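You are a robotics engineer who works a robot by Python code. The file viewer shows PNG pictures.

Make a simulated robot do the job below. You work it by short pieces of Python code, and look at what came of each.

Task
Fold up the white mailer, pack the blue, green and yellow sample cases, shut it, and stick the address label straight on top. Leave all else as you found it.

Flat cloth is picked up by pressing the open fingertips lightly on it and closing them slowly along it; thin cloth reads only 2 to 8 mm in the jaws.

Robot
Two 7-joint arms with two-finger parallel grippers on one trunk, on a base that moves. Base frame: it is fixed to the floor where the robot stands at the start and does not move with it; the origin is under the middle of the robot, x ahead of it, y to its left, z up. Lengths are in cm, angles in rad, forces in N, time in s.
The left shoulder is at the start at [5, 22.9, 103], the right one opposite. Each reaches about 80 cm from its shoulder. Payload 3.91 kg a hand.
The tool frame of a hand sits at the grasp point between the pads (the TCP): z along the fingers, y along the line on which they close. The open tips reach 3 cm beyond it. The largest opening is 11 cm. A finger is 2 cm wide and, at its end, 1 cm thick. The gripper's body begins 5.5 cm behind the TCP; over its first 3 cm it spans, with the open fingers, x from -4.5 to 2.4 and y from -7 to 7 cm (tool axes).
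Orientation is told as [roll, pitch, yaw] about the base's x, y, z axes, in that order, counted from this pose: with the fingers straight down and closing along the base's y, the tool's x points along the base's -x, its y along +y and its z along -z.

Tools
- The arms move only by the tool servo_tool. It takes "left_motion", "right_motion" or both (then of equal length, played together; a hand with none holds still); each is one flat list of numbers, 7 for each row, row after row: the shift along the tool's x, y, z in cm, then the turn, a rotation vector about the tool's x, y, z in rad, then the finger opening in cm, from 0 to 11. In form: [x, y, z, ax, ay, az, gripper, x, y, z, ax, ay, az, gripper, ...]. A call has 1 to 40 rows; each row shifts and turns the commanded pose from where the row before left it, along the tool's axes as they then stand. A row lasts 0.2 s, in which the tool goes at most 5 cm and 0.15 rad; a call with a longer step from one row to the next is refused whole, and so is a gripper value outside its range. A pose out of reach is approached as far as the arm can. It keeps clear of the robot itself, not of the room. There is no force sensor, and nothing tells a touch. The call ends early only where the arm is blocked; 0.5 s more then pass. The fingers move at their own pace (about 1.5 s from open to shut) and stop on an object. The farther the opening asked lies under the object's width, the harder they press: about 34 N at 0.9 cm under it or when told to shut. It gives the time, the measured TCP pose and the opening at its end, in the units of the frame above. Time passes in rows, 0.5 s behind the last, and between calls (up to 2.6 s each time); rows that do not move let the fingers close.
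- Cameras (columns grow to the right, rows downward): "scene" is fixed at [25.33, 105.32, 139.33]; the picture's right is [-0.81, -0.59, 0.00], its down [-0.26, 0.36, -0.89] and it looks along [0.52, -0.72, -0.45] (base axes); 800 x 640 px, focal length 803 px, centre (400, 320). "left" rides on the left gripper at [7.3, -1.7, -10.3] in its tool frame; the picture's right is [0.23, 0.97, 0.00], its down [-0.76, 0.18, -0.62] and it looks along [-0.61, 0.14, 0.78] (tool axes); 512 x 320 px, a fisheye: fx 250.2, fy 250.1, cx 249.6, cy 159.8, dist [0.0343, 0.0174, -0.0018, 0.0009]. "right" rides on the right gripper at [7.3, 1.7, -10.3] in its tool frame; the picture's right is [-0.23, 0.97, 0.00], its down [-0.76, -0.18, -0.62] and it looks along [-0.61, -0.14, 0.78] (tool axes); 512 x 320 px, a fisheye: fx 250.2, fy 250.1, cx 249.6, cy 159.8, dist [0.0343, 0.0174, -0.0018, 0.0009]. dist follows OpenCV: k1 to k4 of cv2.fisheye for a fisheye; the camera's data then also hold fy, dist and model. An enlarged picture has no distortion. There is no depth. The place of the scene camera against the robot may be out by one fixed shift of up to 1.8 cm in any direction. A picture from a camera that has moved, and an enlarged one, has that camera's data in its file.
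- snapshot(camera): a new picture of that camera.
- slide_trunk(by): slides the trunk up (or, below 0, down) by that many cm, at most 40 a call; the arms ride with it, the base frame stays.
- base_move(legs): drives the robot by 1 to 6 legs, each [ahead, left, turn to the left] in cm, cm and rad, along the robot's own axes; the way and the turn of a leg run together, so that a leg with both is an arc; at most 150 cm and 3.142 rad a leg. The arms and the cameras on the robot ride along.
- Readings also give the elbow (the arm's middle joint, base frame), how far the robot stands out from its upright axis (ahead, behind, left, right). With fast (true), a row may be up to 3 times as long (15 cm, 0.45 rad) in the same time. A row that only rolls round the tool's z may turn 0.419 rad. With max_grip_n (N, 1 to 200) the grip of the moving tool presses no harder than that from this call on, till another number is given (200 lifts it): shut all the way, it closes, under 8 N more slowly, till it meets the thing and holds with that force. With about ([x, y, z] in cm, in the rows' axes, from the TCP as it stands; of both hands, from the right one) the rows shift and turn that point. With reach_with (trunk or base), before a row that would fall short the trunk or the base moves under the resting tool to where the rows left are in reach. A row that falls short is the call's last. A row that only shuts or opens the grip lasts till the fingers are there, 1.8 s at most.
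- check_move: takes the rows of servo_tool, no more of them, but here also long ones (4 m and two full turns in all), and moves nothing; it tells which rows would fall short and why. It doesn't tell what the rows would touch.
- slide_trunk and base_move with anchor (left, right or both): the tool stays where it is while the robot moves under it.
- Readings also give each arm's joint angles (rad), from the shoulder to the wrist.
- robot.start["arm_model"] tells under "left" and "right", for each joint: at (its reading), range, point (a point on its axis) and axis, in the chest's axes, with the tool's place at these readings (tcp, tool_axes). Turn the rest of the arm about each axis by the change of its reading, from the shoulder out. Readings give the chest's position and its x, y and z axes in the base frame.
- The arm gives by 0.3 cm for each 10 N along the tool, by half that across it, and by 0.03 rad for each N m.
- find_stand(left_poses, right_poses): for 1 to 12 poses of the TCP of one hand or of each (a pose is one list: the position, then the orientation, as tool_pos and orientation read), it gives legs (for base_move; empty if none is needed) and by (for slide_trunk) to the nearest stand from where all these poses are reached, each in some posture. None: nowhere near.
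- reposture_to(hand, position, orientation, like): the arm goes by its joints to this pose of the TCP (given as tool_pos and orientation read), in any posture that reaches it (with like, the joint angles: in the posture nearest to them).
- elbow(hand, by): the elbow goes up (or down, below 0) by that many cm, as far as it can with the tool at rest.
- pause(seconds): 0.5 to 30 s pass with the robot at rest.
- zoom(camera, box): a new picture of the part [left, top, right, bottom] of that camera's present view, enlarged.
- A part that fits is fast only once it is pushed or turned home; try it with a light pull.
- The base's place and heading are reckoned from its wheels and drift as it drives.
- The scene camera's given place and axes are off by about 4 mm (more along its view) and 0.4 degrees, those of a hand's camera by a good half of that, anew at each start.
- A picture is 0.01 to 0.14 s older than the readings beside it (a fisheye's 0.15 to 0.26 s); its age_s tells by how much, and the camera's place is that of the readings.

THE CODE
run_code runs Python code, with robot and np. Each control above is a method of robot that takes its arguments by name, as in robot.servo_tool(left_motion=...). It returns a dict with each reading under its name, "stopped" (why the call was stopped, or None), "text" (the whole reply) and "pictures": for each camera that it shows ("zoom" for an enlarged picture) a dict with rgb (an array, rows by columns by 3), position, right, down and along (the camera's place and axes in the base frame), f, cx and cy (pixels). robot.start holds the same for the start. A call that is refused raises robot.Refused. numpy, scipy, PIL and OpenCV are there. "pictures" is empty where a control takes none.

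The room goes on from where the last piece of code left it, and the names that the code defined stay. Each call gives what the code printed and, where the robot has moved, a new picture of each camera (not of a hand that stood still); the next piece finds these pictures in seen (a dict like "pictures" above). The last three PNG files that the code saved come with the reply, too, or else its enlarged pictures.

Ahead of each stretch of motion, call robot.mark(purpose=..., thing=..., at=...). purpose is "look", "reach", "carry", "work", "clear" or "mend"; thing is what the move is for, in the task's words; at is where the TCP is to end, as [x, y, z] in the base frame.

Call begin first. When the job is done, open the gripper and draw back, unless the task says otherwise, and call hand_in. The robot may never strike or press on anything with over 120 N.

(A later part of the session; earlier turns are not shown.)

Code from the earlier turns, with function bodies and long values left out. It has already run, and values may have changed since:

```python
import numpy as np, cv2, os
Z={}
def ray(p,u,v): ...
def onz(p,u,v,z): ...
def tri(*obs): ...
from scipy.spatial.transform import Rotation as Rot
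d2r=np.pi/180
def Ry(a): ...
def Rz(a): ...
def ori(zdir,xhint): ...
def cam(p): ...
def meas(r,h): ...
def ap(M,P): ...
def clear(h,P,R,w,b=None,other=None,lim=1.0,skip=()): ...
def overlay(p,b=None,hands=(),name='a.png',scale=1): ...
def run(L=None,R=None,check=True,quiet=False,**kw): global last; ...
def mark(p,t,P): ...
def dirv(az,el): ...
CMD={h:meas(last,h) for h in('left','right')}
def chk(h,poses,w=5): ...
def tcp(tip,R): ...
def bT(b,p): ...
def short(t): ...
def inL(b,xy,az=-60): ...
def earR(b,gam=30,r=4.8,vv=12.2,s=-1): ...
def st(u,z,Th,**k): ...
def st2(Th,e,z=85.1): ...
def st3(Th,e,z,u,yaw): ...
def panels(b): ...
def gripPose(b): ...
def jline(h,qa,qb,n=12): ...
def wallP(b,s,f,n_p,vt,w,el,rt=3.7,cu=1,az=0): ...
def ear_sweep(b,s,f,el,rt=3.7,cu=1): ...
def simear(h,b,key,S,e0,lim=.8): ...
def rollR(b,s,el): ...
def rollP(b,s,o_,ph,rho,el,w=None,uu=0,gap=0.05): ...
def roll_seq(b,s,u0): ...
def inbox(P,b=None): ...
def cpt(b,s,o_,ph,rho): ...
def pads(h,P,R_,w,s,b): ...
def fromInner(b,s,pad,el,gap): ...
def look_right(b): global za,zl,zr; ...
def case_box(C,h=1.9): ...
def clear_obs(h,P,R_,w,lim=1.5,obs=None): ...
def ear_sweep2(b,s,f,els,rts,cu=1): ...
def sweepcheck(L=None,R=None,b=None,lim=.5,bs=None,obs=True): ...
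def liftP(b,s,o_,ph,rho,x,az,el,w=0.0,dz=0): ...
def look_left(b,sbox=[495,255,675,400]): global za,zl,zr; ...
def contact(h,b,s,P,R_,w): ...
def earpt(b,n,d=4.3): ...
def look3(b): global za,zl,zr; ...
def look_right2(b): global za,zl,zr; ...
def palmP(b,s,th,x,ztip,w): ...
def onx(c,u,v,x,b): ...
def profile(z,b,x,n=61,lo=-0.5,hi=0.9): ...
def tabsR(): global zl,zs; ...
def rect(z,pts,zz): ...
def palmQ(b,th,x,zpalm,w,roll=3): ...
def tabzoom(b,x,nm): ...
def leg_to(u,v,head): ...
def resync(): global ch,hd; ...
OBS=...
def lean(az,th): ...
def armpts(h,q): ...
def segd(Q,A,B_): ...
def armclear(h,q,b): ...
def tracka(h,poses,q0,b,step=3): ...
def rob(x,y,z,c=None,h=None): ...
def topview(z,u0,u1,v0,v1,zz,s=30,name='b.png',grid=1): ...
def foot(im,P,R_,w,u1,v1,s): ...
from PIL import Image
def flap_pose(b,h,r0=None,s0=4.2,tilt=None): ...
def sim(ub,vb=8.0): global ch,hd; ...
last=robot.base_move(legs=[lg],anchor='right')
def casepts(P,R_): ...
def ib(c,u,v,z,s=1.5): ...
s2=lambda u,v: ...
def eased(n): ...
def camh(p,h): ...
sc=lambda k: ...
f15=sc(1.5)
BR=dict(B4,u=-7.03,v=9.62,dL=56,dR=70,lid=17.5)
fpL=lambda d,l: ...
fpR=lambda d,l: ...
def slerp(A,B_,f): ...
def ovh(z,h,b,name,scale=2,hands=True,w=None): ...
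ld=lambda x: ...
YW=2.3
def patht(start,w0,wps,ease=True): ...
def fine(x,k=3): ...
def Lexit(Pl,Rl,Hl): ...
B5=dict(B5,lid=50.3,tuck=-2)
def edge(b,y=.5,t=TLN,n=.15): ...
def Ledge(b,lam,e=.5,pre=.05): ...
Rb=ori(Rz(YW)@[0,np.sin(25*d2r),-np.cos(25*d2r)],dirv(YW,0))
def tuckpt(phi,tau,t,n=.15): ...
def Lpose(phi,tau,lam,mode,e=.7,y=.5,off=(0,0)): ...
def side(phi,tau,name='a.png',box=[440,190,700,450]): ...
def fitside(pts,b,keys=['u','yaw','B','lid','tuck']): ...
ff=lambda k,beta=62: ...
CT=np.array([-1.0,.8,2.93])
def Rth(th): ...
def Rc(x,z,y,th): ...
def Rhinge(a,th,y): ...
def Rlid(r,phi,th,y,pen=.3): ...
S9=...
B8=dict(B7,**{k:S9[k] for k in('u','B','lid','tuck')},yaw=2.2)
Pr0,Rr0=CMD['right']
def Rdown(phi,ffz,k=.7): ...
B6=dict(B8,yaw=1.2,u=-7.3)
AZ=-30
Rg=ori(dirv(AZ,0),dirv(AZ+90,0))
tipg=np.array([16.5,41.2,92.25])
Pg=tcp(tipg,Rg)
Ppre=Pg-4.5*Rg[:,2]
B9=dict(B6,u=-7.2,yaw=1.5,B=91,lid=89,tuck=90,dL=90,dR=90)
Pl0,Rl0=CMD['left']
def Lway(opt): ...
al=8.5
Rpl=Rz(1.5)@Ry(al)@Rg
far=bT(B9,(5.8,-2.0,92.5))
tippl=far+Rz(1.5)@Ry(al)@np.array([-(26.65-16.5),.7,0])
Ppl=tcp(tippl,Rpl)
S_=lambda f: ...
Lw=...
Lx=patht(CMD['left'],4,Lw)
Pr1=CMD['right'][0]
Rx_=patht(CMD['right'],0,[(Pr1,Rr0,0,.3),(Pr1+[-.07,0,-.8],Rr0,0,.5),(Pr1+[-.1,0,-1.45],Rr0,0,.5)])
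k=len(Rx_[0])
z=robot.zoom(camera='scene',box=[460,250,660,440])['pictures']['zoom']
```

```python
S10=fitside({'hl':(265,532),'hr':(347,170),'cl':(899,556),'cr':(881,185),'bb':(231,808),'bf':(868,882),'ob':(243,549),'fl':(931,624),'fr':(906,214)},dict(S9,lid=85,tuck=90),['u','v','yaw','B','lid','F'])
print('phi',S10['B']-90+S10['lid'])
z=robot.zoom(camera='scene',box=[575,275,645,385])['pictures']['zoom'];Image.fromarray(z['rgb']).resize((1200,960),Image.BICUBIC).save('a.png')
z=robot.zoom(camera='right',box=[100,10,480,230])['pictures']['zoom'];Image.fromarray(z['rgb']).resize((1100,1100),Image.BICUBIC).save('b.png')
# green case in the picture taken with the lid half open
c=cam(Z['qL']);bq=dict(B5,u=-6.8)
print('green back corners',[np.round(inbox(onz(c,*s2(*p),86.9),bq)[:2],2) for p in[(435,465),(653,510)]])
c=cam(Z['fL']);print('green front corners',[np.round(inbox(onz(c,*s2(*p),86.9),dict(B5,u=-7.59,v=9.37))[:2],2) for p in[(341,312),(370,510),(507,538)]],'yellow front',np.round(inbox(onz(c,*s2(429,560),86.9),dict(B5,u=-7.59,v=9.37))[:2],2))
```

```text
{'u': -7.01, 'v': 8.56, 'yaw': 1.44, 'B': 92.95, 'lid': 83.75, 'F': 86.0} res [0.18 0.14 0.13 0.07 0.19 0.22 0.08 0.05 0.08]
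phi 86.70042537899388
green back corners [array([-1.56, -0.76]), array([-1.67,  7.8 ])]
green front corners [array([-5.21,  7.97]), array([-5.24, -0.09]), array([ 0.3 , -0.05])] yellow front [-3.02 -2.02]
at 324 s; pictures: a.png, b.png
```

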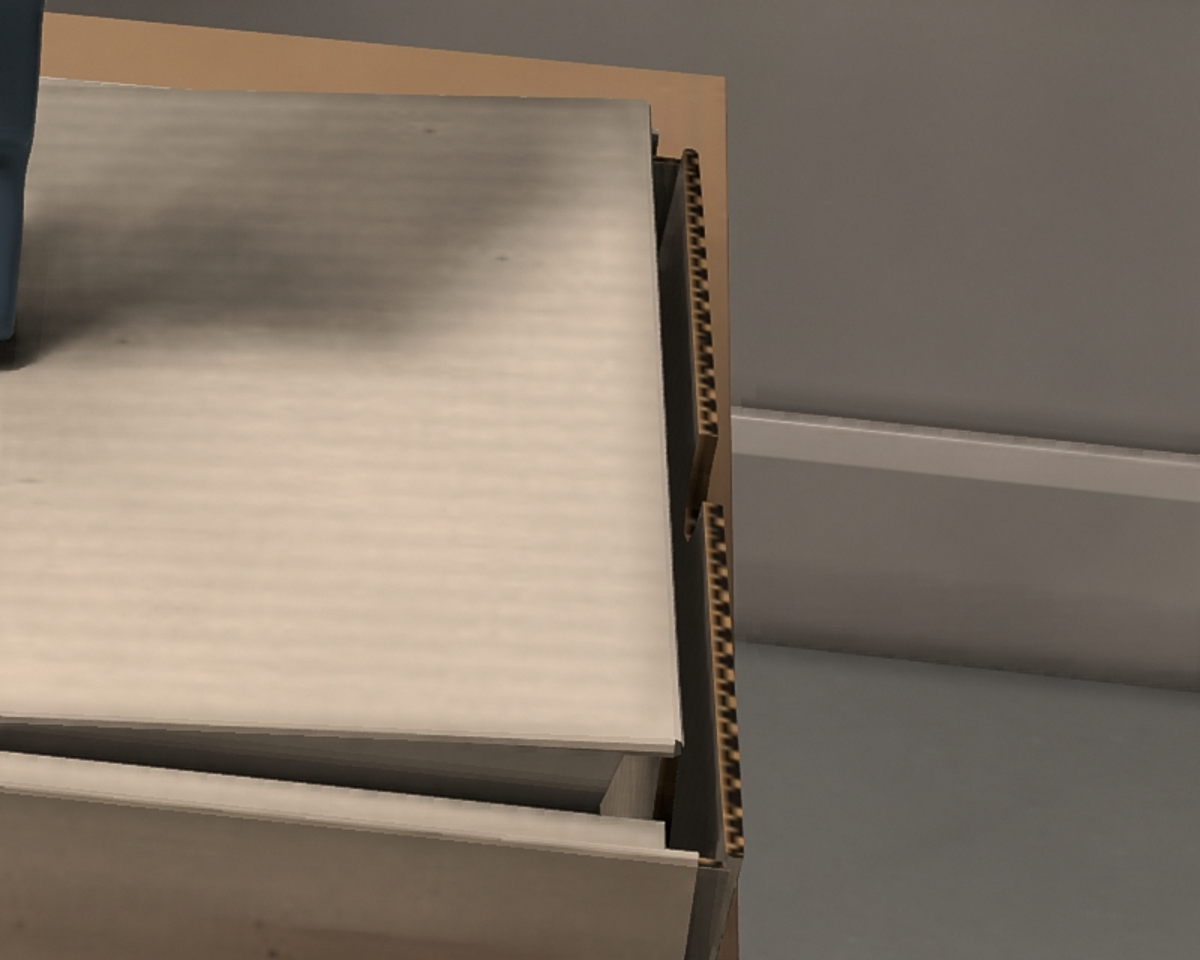

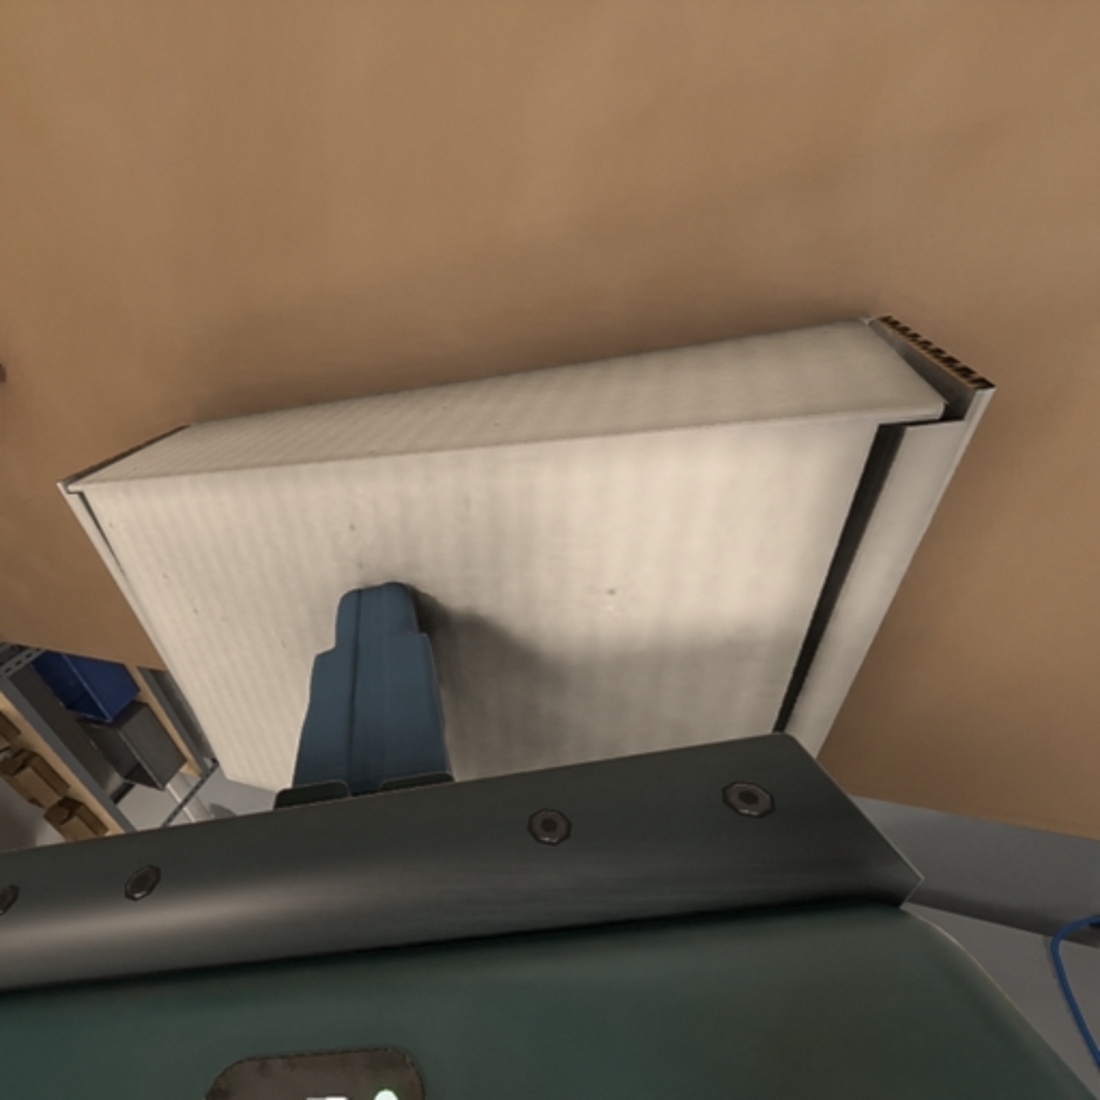

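```python
def inb(c,p,b,z=86.9): return np.round(inbox(onz(c,*p,z),b)[:2],2)
c=cam(Z['fL']);b=dict(B5,u=-7.59,v=9.37)
print('before: green label',[inb(c,s2(*p),b) for p in[(373,358),(471,377),(478,499),(391,480)]])
c=cam(Z['qL']);b=dict(B5,u=-6.8)
print('qL: green label',[inb(c,s2(*p),b) for p in[(502,363),(632,390),(615,479),(485,450)]],'front wall top',inb(c,s2(600,372),b,92.1),'yellow front',inb(c,s2(394,362),b))
c=cam(Z['mR']);b=BR
print('mR (after spring-back): green',[inb(c,s2(*p),b) for p in[(40,514),(35,729)]],'yellow',[inb(c,s2(*p),b) for p in[(349,328),(110,652)]],'front wall',inb(c,s2(100,872),b,92.1))
Image.fromarray(Z['mR']['rgb']).resize((800,800),Image.BICUBIC).save('a.png')
Image.fromarray(Z['qL']['rgb']).resize((1024,1024),Image.BICUBIC).crop((150,200,950,650)).save('b.png')
```

```text
before: green label [array([-4.3 ,  6.53]), array([-0.83,  6.61]), array([-0.81,  1.54]), array([-4.21,  1.56])]
qL: green label [array([-5.83,  0.84]), array([-5.96,  5.55]), array([-2.57,  5.98]), array([-2.57,  0.94])] front wall top [-7.93  3.36] yellow front [-5.   -2.83]
mR (after spring-back): green [array([-0.44, -0.54]), array([-6.01, -0.46])] yellow [array([ 4.85, -7.96]), array([-3.73, -2.39])] front wall [-8.01 -3.81]
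at 324 s; pictures: a.png, b.png
```

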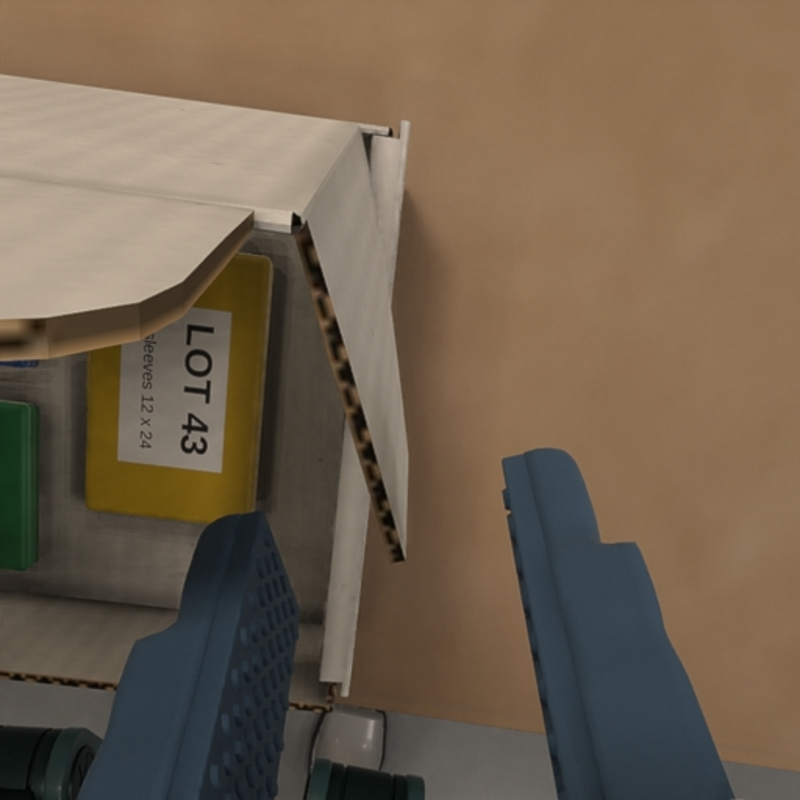

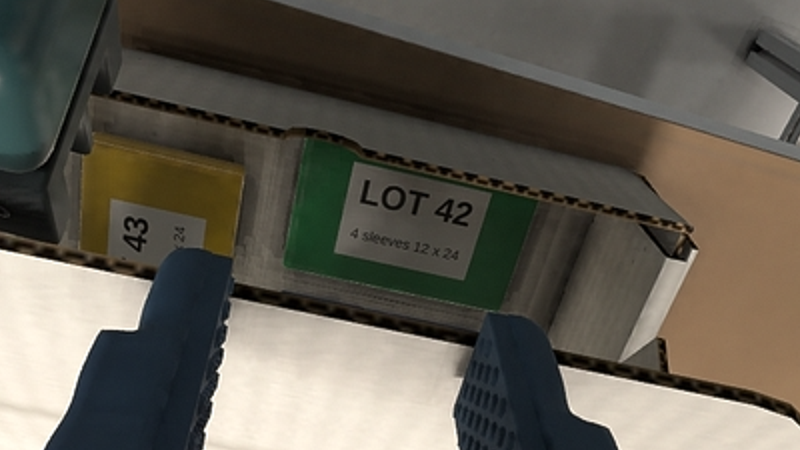

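```python
z=robot.zoom(camera='left',box=[40,20,460,260])['pictures']['zoom'];c=cam(z);Pn,Rn=meas(last,'left')
def recam(P,R_):
    A=R_@Rn.T;q=dict(c);q['position']=P+A@(c['position']-Pn)
    for k in('right','down','along'):q[k]=A@c[k]
    return q
g2=lambda u,v:s2(u,v+250)
c1=recam(np.array([-14.14,9.84,95.35]),Rot.from_rotvec([-.005,-.006,-.015]).as_matrix()@lean(180+YW,0));b=dict(B8,u=-7.35,yaw=1.0)
print('119deg: green back edge',[inb(c1,g2(*p),b) for p in[(469,276),(556,291)]],'label back',[inb(c1,g2(*p),b) for p in[(505,262),(555,271)]],'yellow front',inb(c1,g2(310,180),b),'wall top',[inb(c1,g2(*p),b,92.1) for p in[(380,180),(620,237)]],'wall foot',[inb(c1,g2(*p),b,85.0) for p in[(230,89),(722,212)]])
c2=recam(np.array([-14.05,9.76,95.29]),Rot.from_rotvec([-.004,.001,-.006]).as_matrix()@lean(180+YW,0));b=dict(B8,u=-6.02,yaw=2.0)
print('108deg: green back edge',[inb(c2,g2(*p),b) for p in[(467,291),(555,306)]],'label back',[inb(c2,g2(*p),b) for p in[(501,286),(555,296)]],'yellow front',inb(c2,g2(315,206),b),'wall top',[inb(c2,g2(*p),b,92.1) for p in[(380,211),(640,269)]],'wall foot',[inb(c2,g2(*p),b,85.0) for p in[(237,120),(713,227)]])
S=dict(S10,z=85.15,tuck=90)
print('tuck tip z',[np.round(ap(panels(dict(S,tuck=t))['tuck'][0],[36.05,0,0])-[S['u'],0,85],2) for t in(85,88,91)])
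```

```text
119deg: green back edge [array([-1.78, -0.42]), array([-1.96,  4.25])] label back [array([-3.05,  1.2 ]), array([-3.15,  3.82])] yellow front [-5.1  -8.22] wall top [array([-8.17, -4.04]), array([-8.11,  4.24])] wall foot [array([ -7.53, -12.12]), array([-7.49, 11.56])]
108deg: green back edge [array([-2.19, -0.32]), array([-2.31,  4.51])] label back [array([-2.91,  1.37]), array([-2.95,  4.32])] yellow front [-5.29 -7.95] wall top [array([-8.42, -3.88]), array([-8.3 ,  5.53])] wall foot [array([ -7.7 , -11.89]), array([-7.85, 11.61])]
tuck tip z [array([-8.34,  8.35,  1.56]), array([-8.  ,  8.36,  1.51]), array([-7.65,  8.37,  1.49])]
at 324 s; pictures: 739_zoom.png
```

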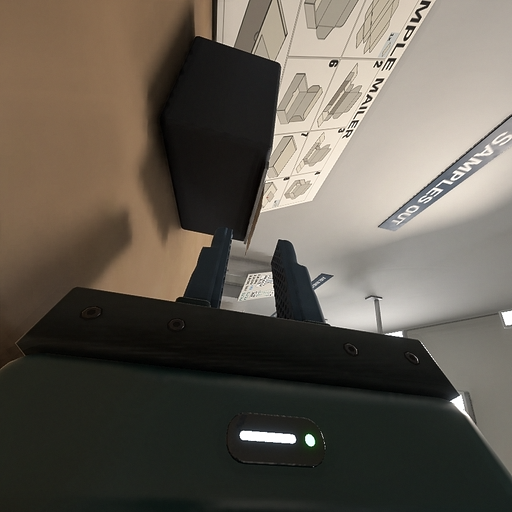

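```python
Pm,Rm=meas(last,'right');cN=Pm+Rm@CT;print('corner',cN)
ex=Rz(1.4)@[1,0,0.];ey=Rz(1.4)@[0,1,0.]
Hn=cN+4.95*ex+1.7*ey;Hn[2]=92.3      # top of the hinge, mid box
Pv=Hn+.52*ex;Pv[2]=85.0            # rear bottom edge
def Rat(c): return c-Rb@CT
def arc(g,pre):
    a=(-4.9+g)*d2r;r=7.33-pre
    return Rat(Pv+r*np.sin(a)*ex+[0,0,r*np.cos(a)])
c0=Hn-.9*ex
Rw=[(Rat(cN+[.1,0,.45]),Rb,0,.35),(Rat(c0+[-1.2,0,.75]),Rb,0,.4),(Rat(c0+[0,0,.3]),Rb,0,.3),(Rat(c0+[0,0,-.6]),Rb,0,.4)]
R1=patht(CMD['right'],0,Rw)
mark('mend','white mailer (green case under the tuck flap)',arc(36,.4))
run(R=R1)
z=robot.zoom(camera='scene',box=[460,250,660,440])['pictures']['zoom'];Z['side']=z;Image.fromarray(z['rgb']).resize((1200,960),Image.BICUBIC).save('a.png')
```

```text
corner [-4.88  7.67 92.54]
left T [ 9.88 44.92 92.35] dev [-0.13 -0.03  0.1 ] [-0.001, -0.004, -0.0] w 2.97 q [1.192, 0.878, -1.892, 0.972, -2.105, -0.771, 2.107]
right T [ 0.26  8.91 95.4 ] dev [ 0.12 -0.09  0.71] [0.003, 0.0, 0.004] w 0.0 q [1.66, 0.274, -1.929, 1.21, -1.028, 0.977, 0.721]
t 325.9 chest (array([-54.61,   7.98, 118.5 ]), np.float64(1.119382261824505))
at 326 s; pictures: scene, right, a.png
```

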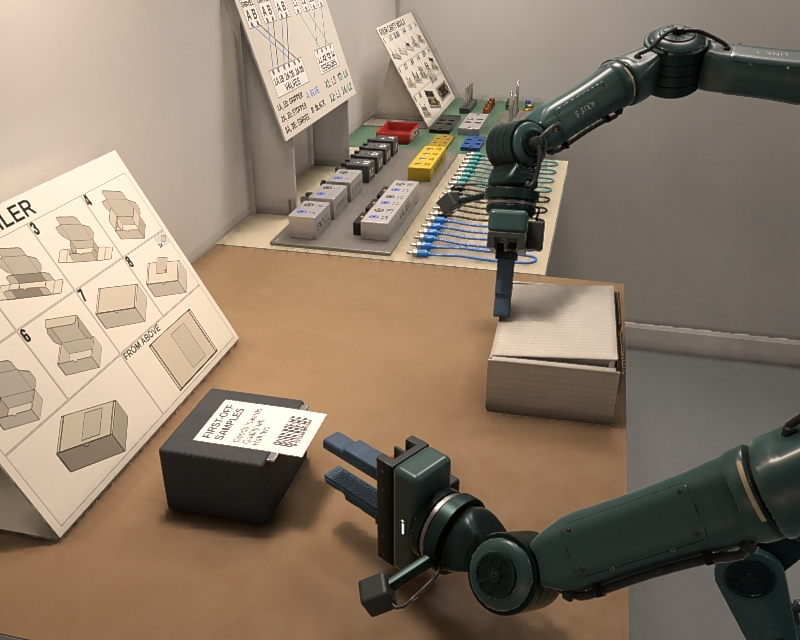

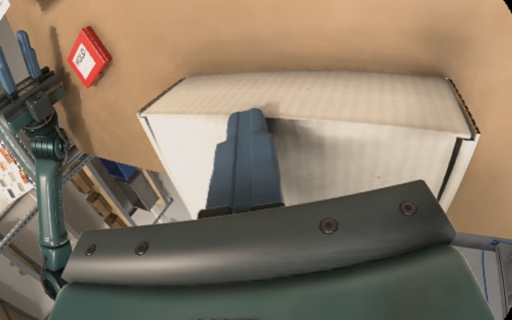

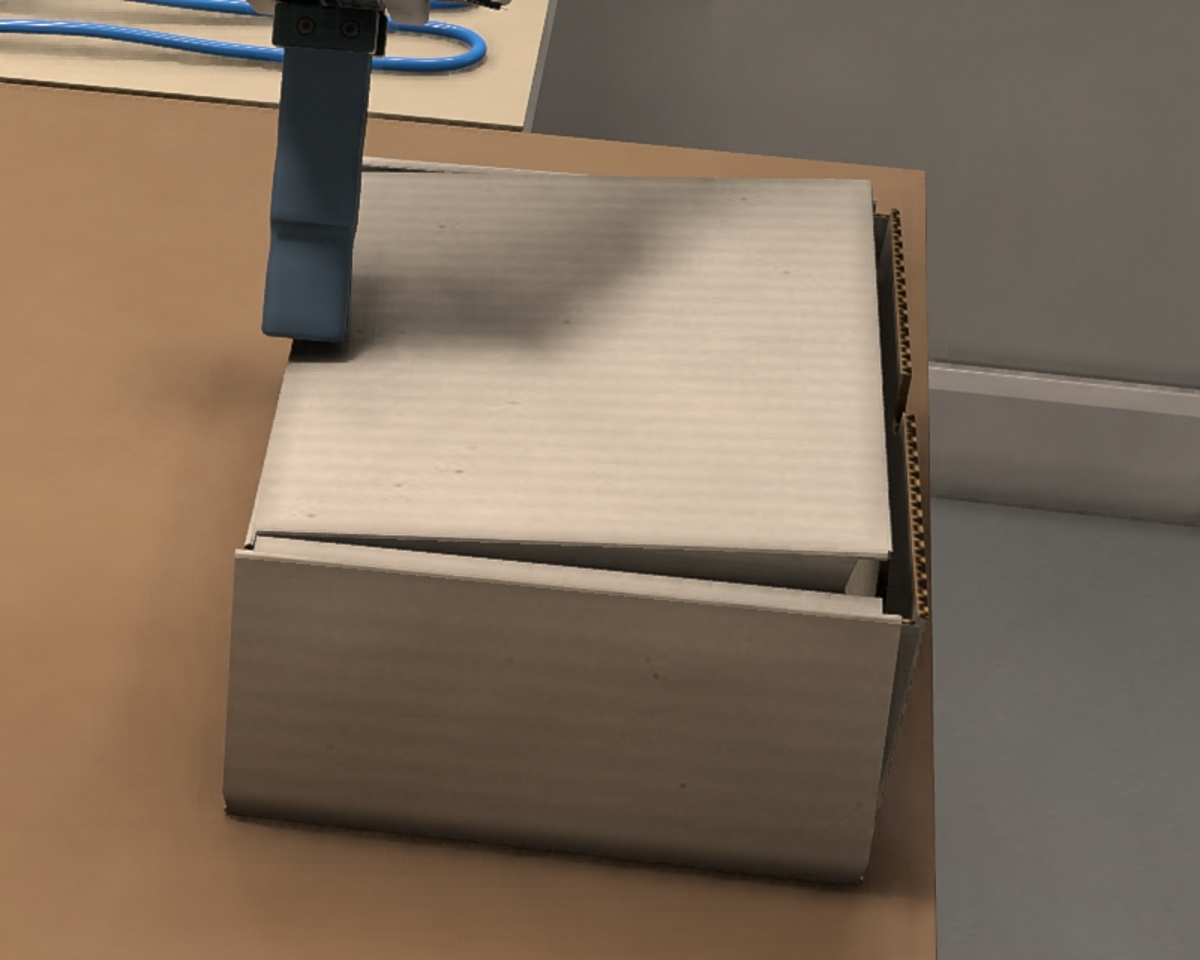

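```python
Pv=Pv+.2*ex
def arc(g,pre):
    a=(-6.8+g)*d2r;r=7.46-pre
    return Rat(Pv+r*np.sin(a)*ex+[0,0,r*np.cos(a)])
print(CMD['right'][0],arc(0,.65),arc(35,.4))
R1=patht(CMD['right'],0,[(arc(0,.65),Rb,0,.35),(arc(10,.6),Rb,0,.45),(arc(22,.52),Rb,0,.5),(arc(35,.4),Rb,0,.6)])
run(R=R1)
z=robot.zoom(camera='scene',box=[420,200,660,440])['pictures']['zoom'];Z['side']=z;Image.fromarray(z['rgb']).resize((1200,960),Image.BICUBIC).save('a.png')
```

```text
[ 0.15  9.   94.69] [ 0.96  9.02 94.76] [ 5.1   9.12 94.22]
left T [ 9.93 45.05 92.26] dev [-0.08  0.1   0.01] [-0.002, -0.0, 0.002] w 2.97 q [1.192, 0.88, -1.892, 0.974, -2.105, -0.77, 2.107]
right T [ 5.48  9.11 94.45] dev [ 0.38 -0.01  0.23] [0.002, -0.006, 0.002] w 0.0 q [1.576, 0.138, -1.876, 0.85, -0.983, 1.094, 0.531]
t 328.3 chest (array([-54.48,   7.94, 118.33]), np.float64(1.119382261824505))
at 328 s; pictures: scene, right, a.png
```

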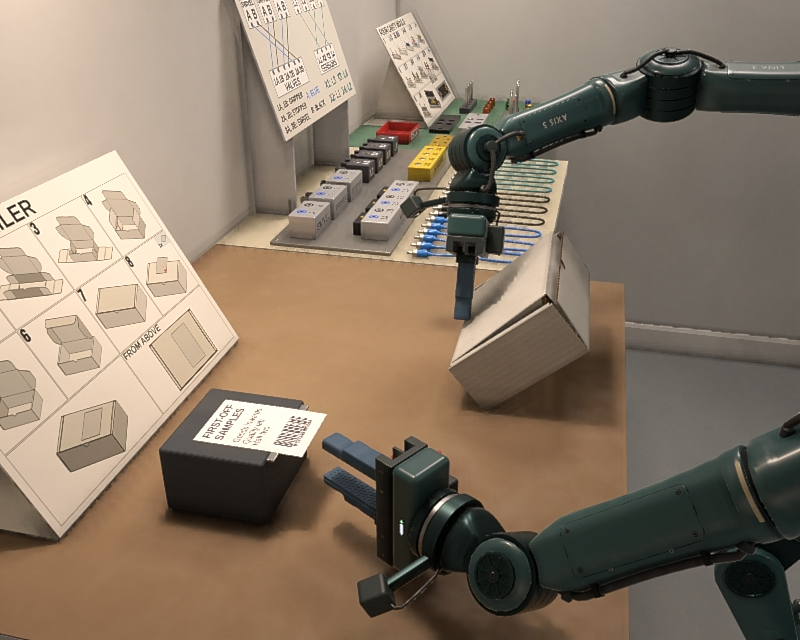

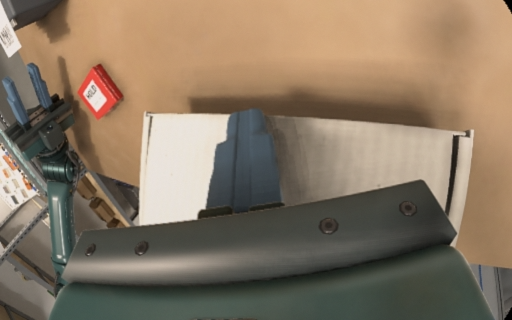

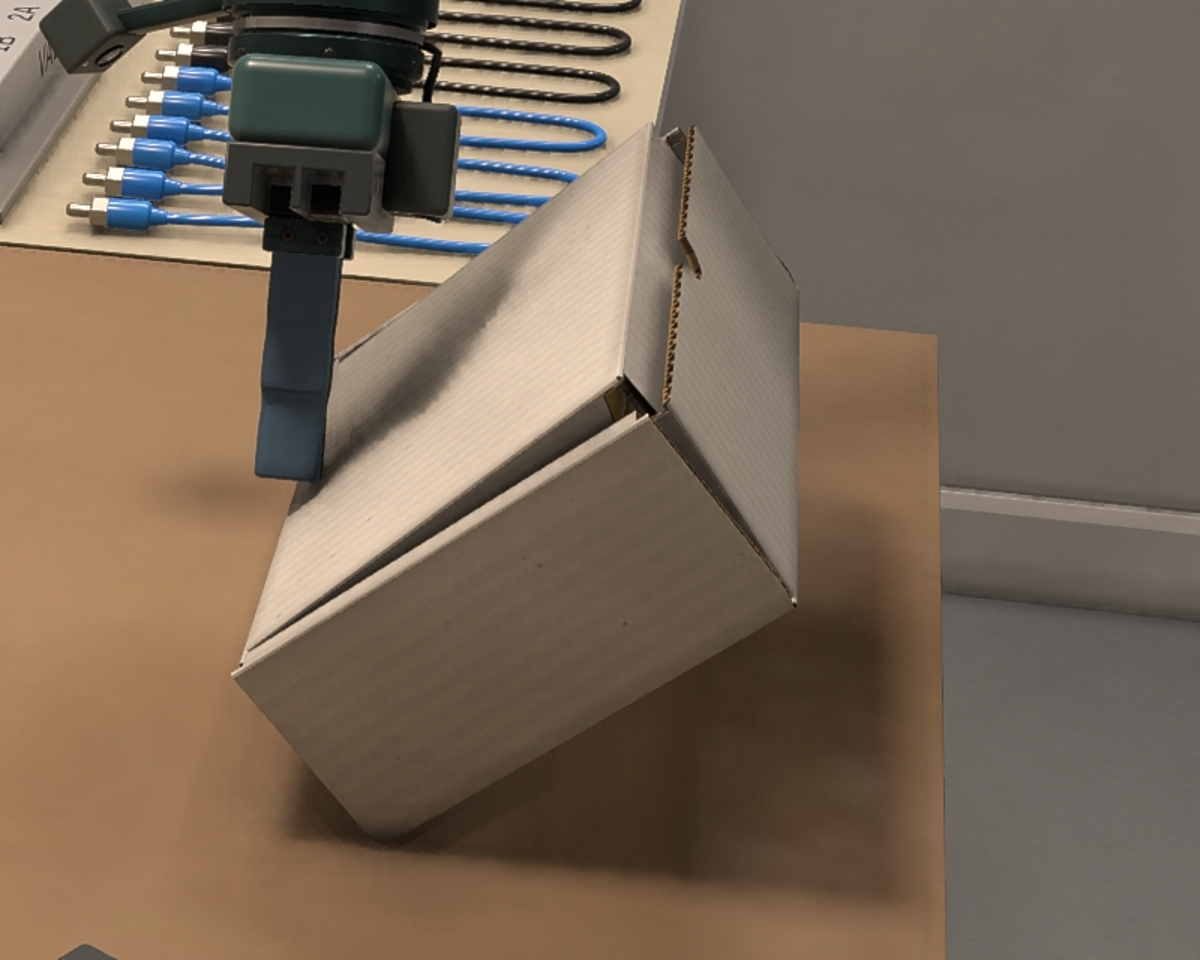

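```python
z=robot.zoom(camera='scene',box=[490,240,624,347])['pictures']['zoom'];Z['gap']=z
im=Image.fromarray(z['rgb']).crop((270,270,470,430)).resize((1200,960),Image.BICUBIC);a=np.array(im).astype(float);Image.fromarray(np.clip(255*(a/255)**.6,0,255).astype(np.uint8)).save('a.png')
cs=cam(Z['side'])
pb=onz(cs,*f15(380,843),85.3);o,d=ray(cs,*f15(797,603));pf=o+d*(pb[1]-.3-o[1])/d[1];gam=np.degrees(np.arctan2(pf[2]-pb[2],pb[0]-pf[0]));print(pb,pf,gam,np.linalg.norm(pf-pb))
def loc(p):
    q=Ry(-gam)@(Rz(-1.4)@(p-pb));return q+[7.7,11.9,0]
for px in[(607,398),(612,392),(625,405),(615,417)]:
    o,d=ray(cs,*f15(*px));a=loc(o);dd=loc(o+d)-a;print(px,np.round(a+dd*(1.9-a[2])/dd[2],2),np.round(a+dd*(.3-a[2])/dd[2],2))
```

```text
[ 0.46 20.62 85.3 ] [-11.04  20.32  95.03] 40.25684414684686 15.065770329523101
(607, 398) [-0.78 -6.94  1.9 ] [  0.71 -11.66   0.3 ]
(612, 392) [-0.97 -7.2   1.9 ] [  0.51 -11.94   0.3 ]
(625, 405) [-1.64 -5.3   1.9 ] [-0.19 -9.95  0.3 ]
(615, 417) [-1.26 -4.8   1.9 ] [ 0.2  -9.42  0.3 ]
at 328 s; pictures: a.png
```

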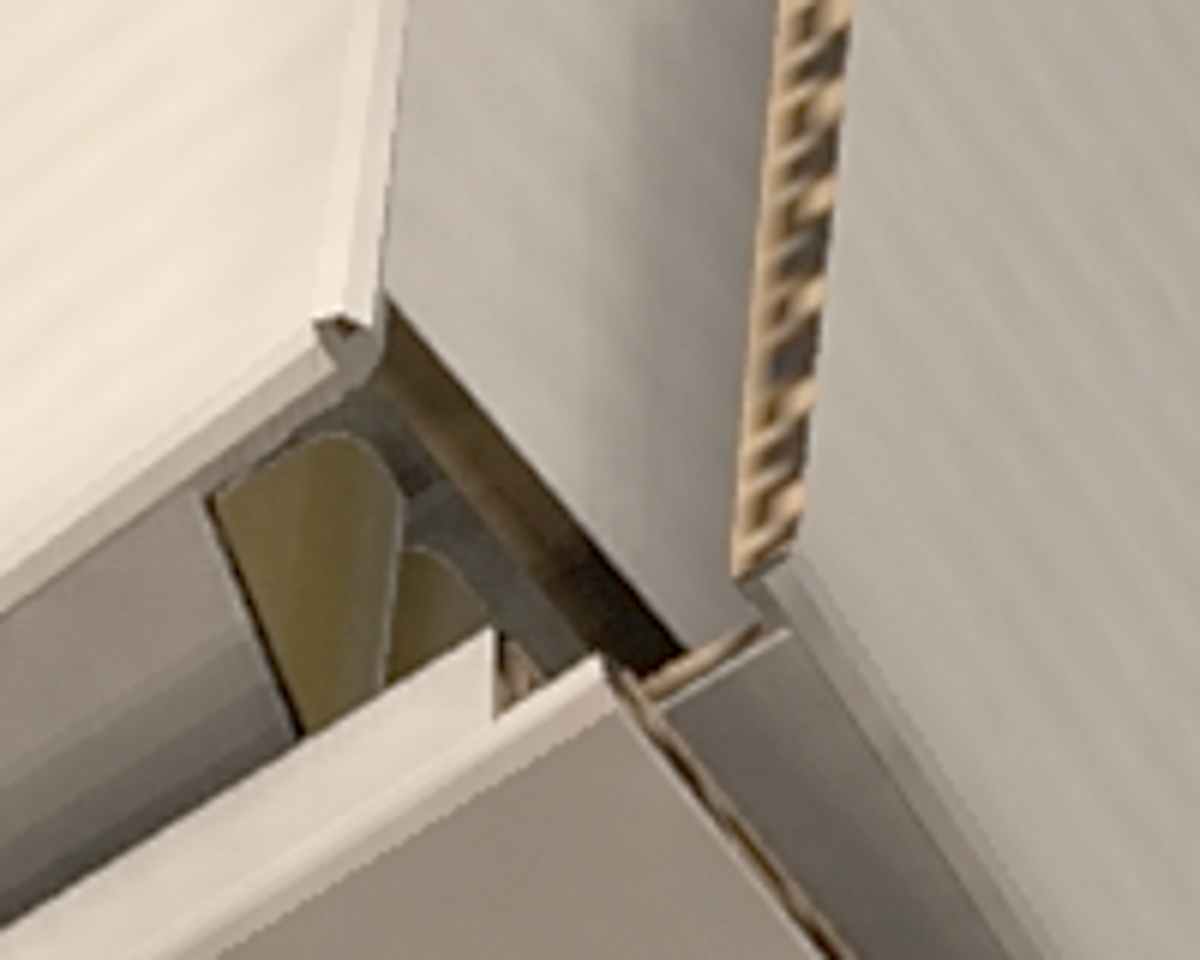

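```python
R1=patht(CMD['right'],0,[(arc(22,.5),Rb,0,.5),(arc(8,.55),Rb,0,.5),(arc(-1,.6),Rb,0,.5),(arc(-6,.6),Rb,0,.4)])
run(R=R1,quiet=True)
cF=Hn+.2*ex-11.8*ex-1.2*ey
R2=patht(CMD['right'],0,[(CMD['right'][0]+[-.2,0,1.5],Rb,0,.35),(Rat(cF+[2,0,1.7]),Rb,0,.55),(Rat(cF+[0,0,1.0]),Rb,0,.3),(Rat(cF+[0,0,-.55]),Rb,0,.7)])
mark('work','white mailer (lid)',R2[0][-1][0])
run(R=R2)
z=robot.zoom(camera='scene',box=[460,250,660,440])['pictures']['zoom'];Z['side']=z;Image.fromarray(z['rgb']).resize((1200,960),Image.BICUBIC).save('a.png')
Pm,Rm=meas(last,'right');print('corner',Pm+Rm@CT)
```

```text
left T [ 9.94 44.78 92.28] dev [-0.07 -0.17  0.03] [-0.002, -0.001, -0.0] w 2.97 q [1.192, 0.878, -1.892, 0.972, -2.105, -0.771, 2.107]
right T [-10.45   7.43  95.13] dev [ 0.07 -0.1   0.39] [-0.001, -0.005, 0.002] w 0.0 q [1.805, 0.449, -2.063, 1.765, -1.21, 0.754, 1.08]
t 333.4 chest (array([-54.55,   8.06, 118.44]), np.float64(1.119382261824505))
corner [-11.45   7.9   92.13]
at 333 s; pictures: scene, right, a.png
```

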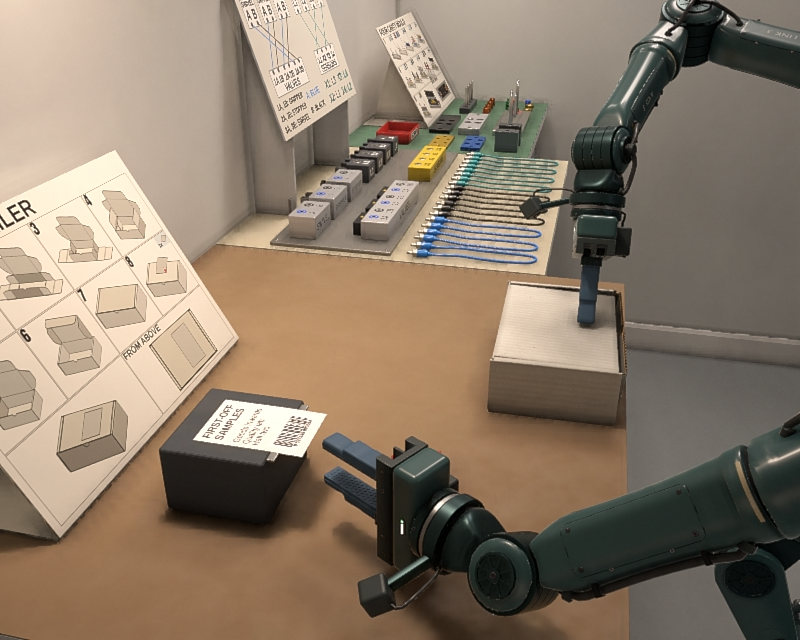

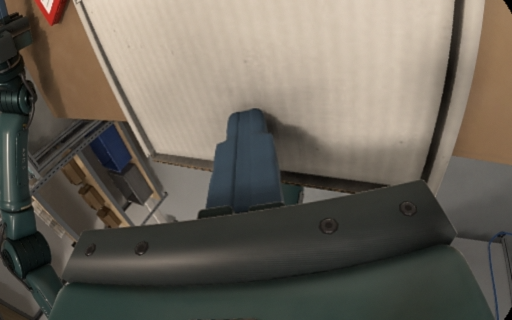

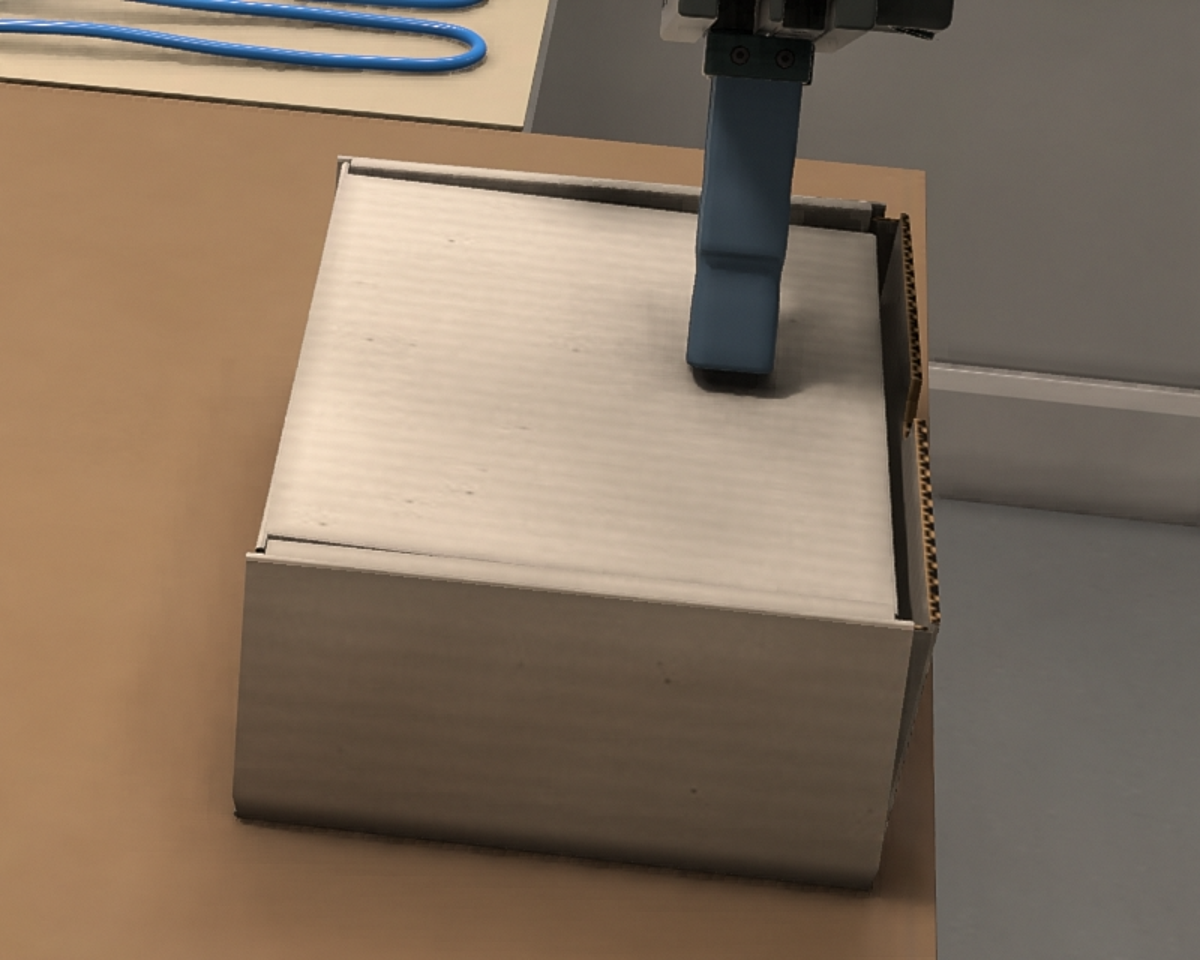

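```python
z=robot.zoom(camera='left',box=[170,0,330,160])['pictures']['zoom'];Z['tL']=z;ovh(z,'left',None,'a.png',scale=2)
z=robot.zoom(camera='scene',box=[230,390,410,530])['pictures']['zoom'];Z['tS']=z;overlay(z,None,hands=[('left',*meas(last,'left'),3.2)],name='b.png',scale=1.5)
```

```text
at 333 s; pictures: a.png, b.png
```

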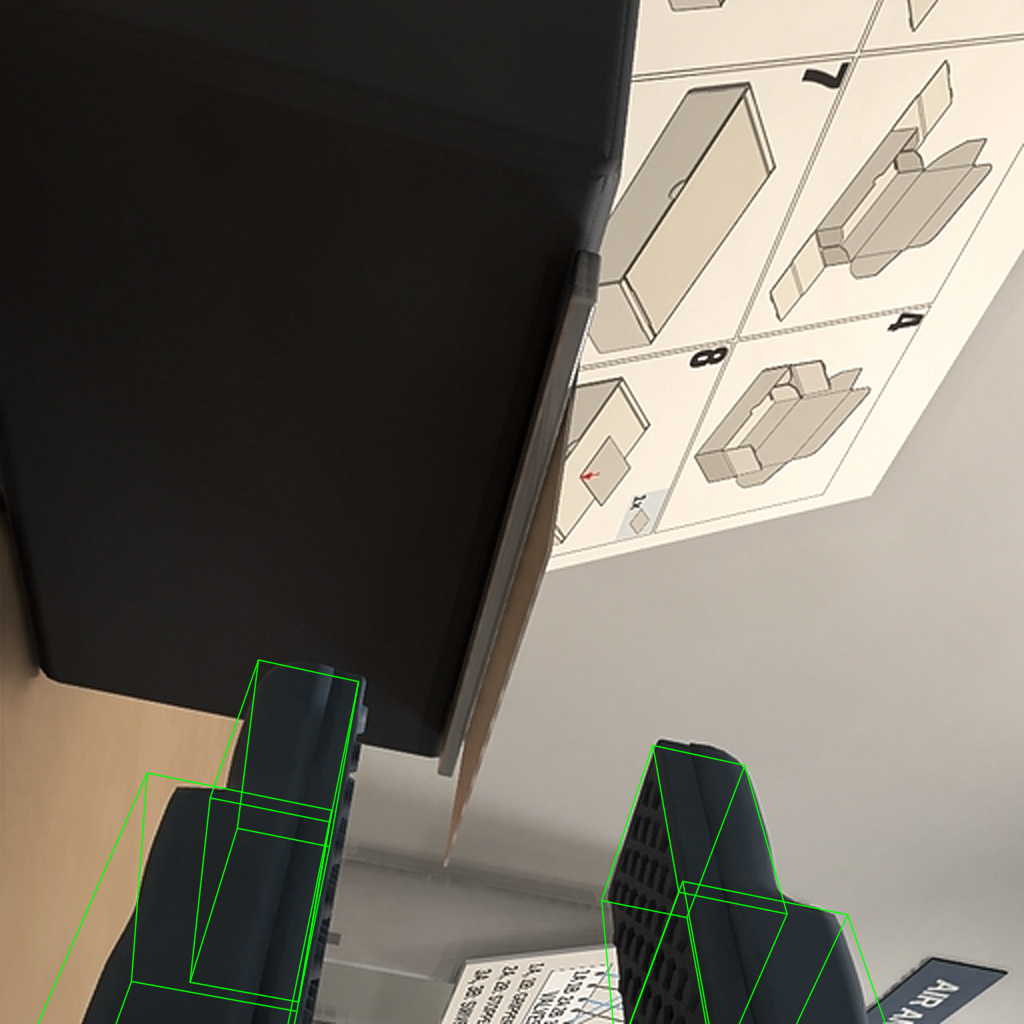

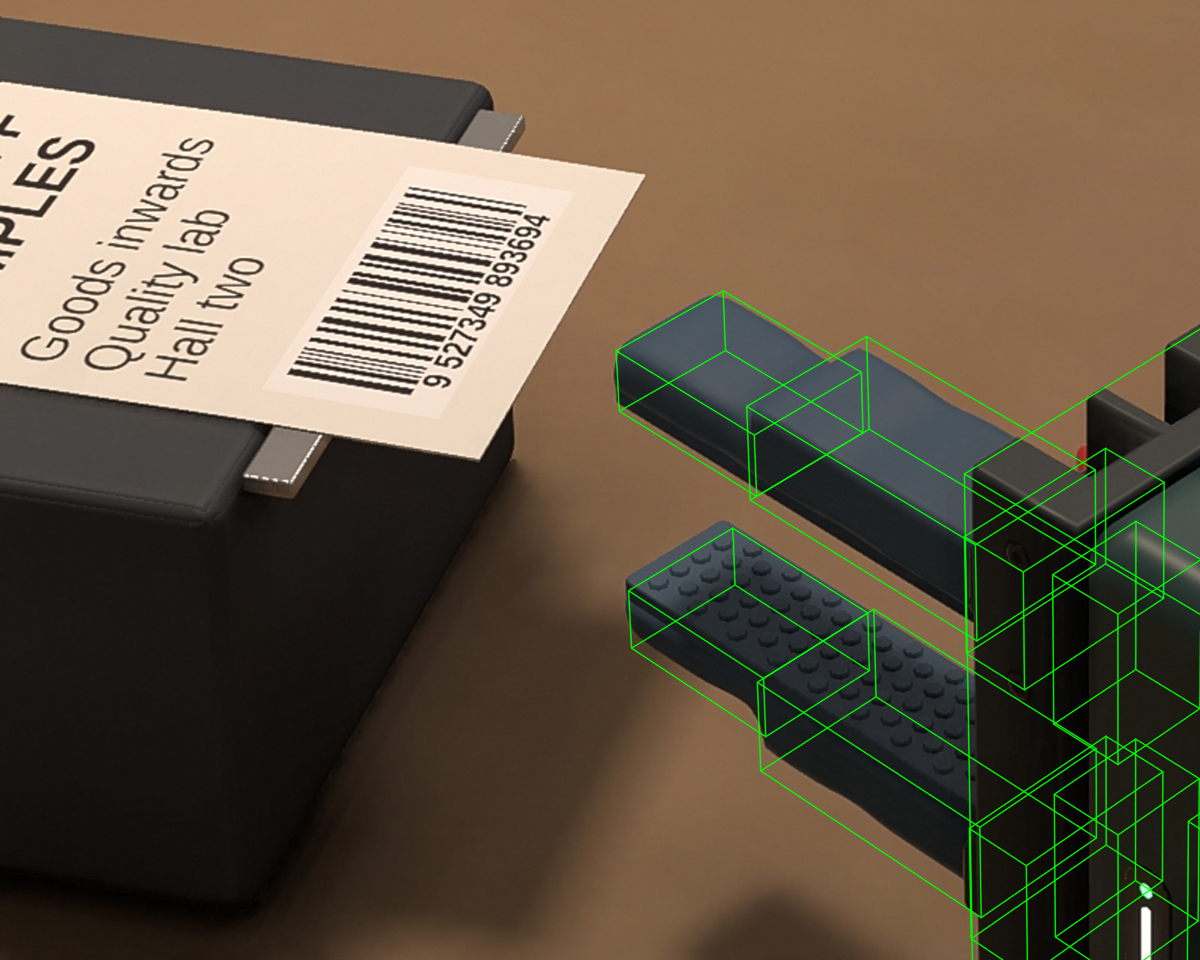

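```python
cs=cam(Z['tS']);cl=camh(Z['tL'],'left')
A=tri((cs,*f15(481,458)),(cl,*s2(552,556)));Bq=tri((cs,*f15(645,175)),(cl,*s2(446,865)));print(A,Bq)
print('bar',tri((cs,*f15(297,482)),(cl,*s2(597,297))),tri((cs,*f15(525,117)),(cl,*s2(453,772))))
P,R_=meas(last,'left');print(P+3*R_[:,2],R_[:,1],R_[:,2])
```

```text
(array([15.27, 44.08, 92.57]), [0.037072121360988794, 0.03707212136099625]) (array([15.29, 36.39, 92.56]), [0.0034609969745840684, 0.0034609969745787324])
bar (array([17.69, 45.38, 92.56]), [0.13739398538687822, 0.13739398538687594]) (array([17.73, 35.25, 92.55]), [0.04328682628937854, 0.04328682628937932])
[12.53 43.28 92.29] [-0.  0.  1.] [ 0.87 -0.5   0.  ]
at 333 s; pictures: none, as the robot has not moved
```

```python
B10=dict(B9,u=-7.25,v=9.1,yaw=1.4,B=93,lid=88.3,F=86)
tipg=np.array([16.7,40.95,92.5]);Pg=tcp(tipg,Rg)
Lx=patht(CMD['left'],3,[(Pg-2.4*Rg[:,2],Rg,2.2,.4),(Pg,Rg,1.2,.6)])
cH=bT(B10,(1.5,-4.5,99.5))
Rx_=patht(CMD['right'],0,[(CMD['right'][0]+[.3,0,2.2],Rb,0,.35),(Rat(cH),Rb,0,.65)])
sweepcheck(L=Lx,b=B10,lim=.2)
mark('reach','address label',Pg)
run(L=Lx,R=Rx_,quiet=True)
run(L=([CMD['left']],[0]))
z=robot.zoom(camera='scene',box=[160,370,360,530])['pictures']['zoom'];Z['uS']=z;Image.fromarray(z['rgb']).resize((1200,960),Image.BICUBIC).save('a.png')
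z=robot.zoom(camera='scene',box=[460,250,660,440])['pictures']['zoom'];Z['side']=z;Image.fromarray(z['rgb']).resize((1200,960),Image.BICUBIC).save('b.png')
```

```text
3 left [13.2 43.  92.5] [(0.57, 'tip-', 'label')]
4 left [13.8 42.6 92.5] [(0.4, 'tip-', 'label'), (0.64, 'tip-', 'bar'), (0.69, 'fin-', 'label')]
5 left [14.1 42.5 92.5] [(0.32, 'tip-', 'label'), (0.37, 'tip-', 'bar'), (0.43, 'fin-', 'label')]
left T [14.22 42.36 92.52] dev [ 0.12 -0.09  0.02] [-0.004, -0.001, -0.003] w 0.03 q [1.21, 0.714, -1.909, 0.766, -2.126, -0.768, 2.206]
right T [ -4.59   3.95 102.31] dev [ 0.03 -0.21 -0.18] [-0.003, -0.002, 0.003] w 0.0 q [1.868, 0.506, -1.951, 1.566, -1.014, 1.005, 0.84]
t 335.9 chest (array([-54.41,   7.9 , 118.28]), np.float64(1.119382261824505))
at 336 s; pictures: scene, right, left, a.png, b.png
```

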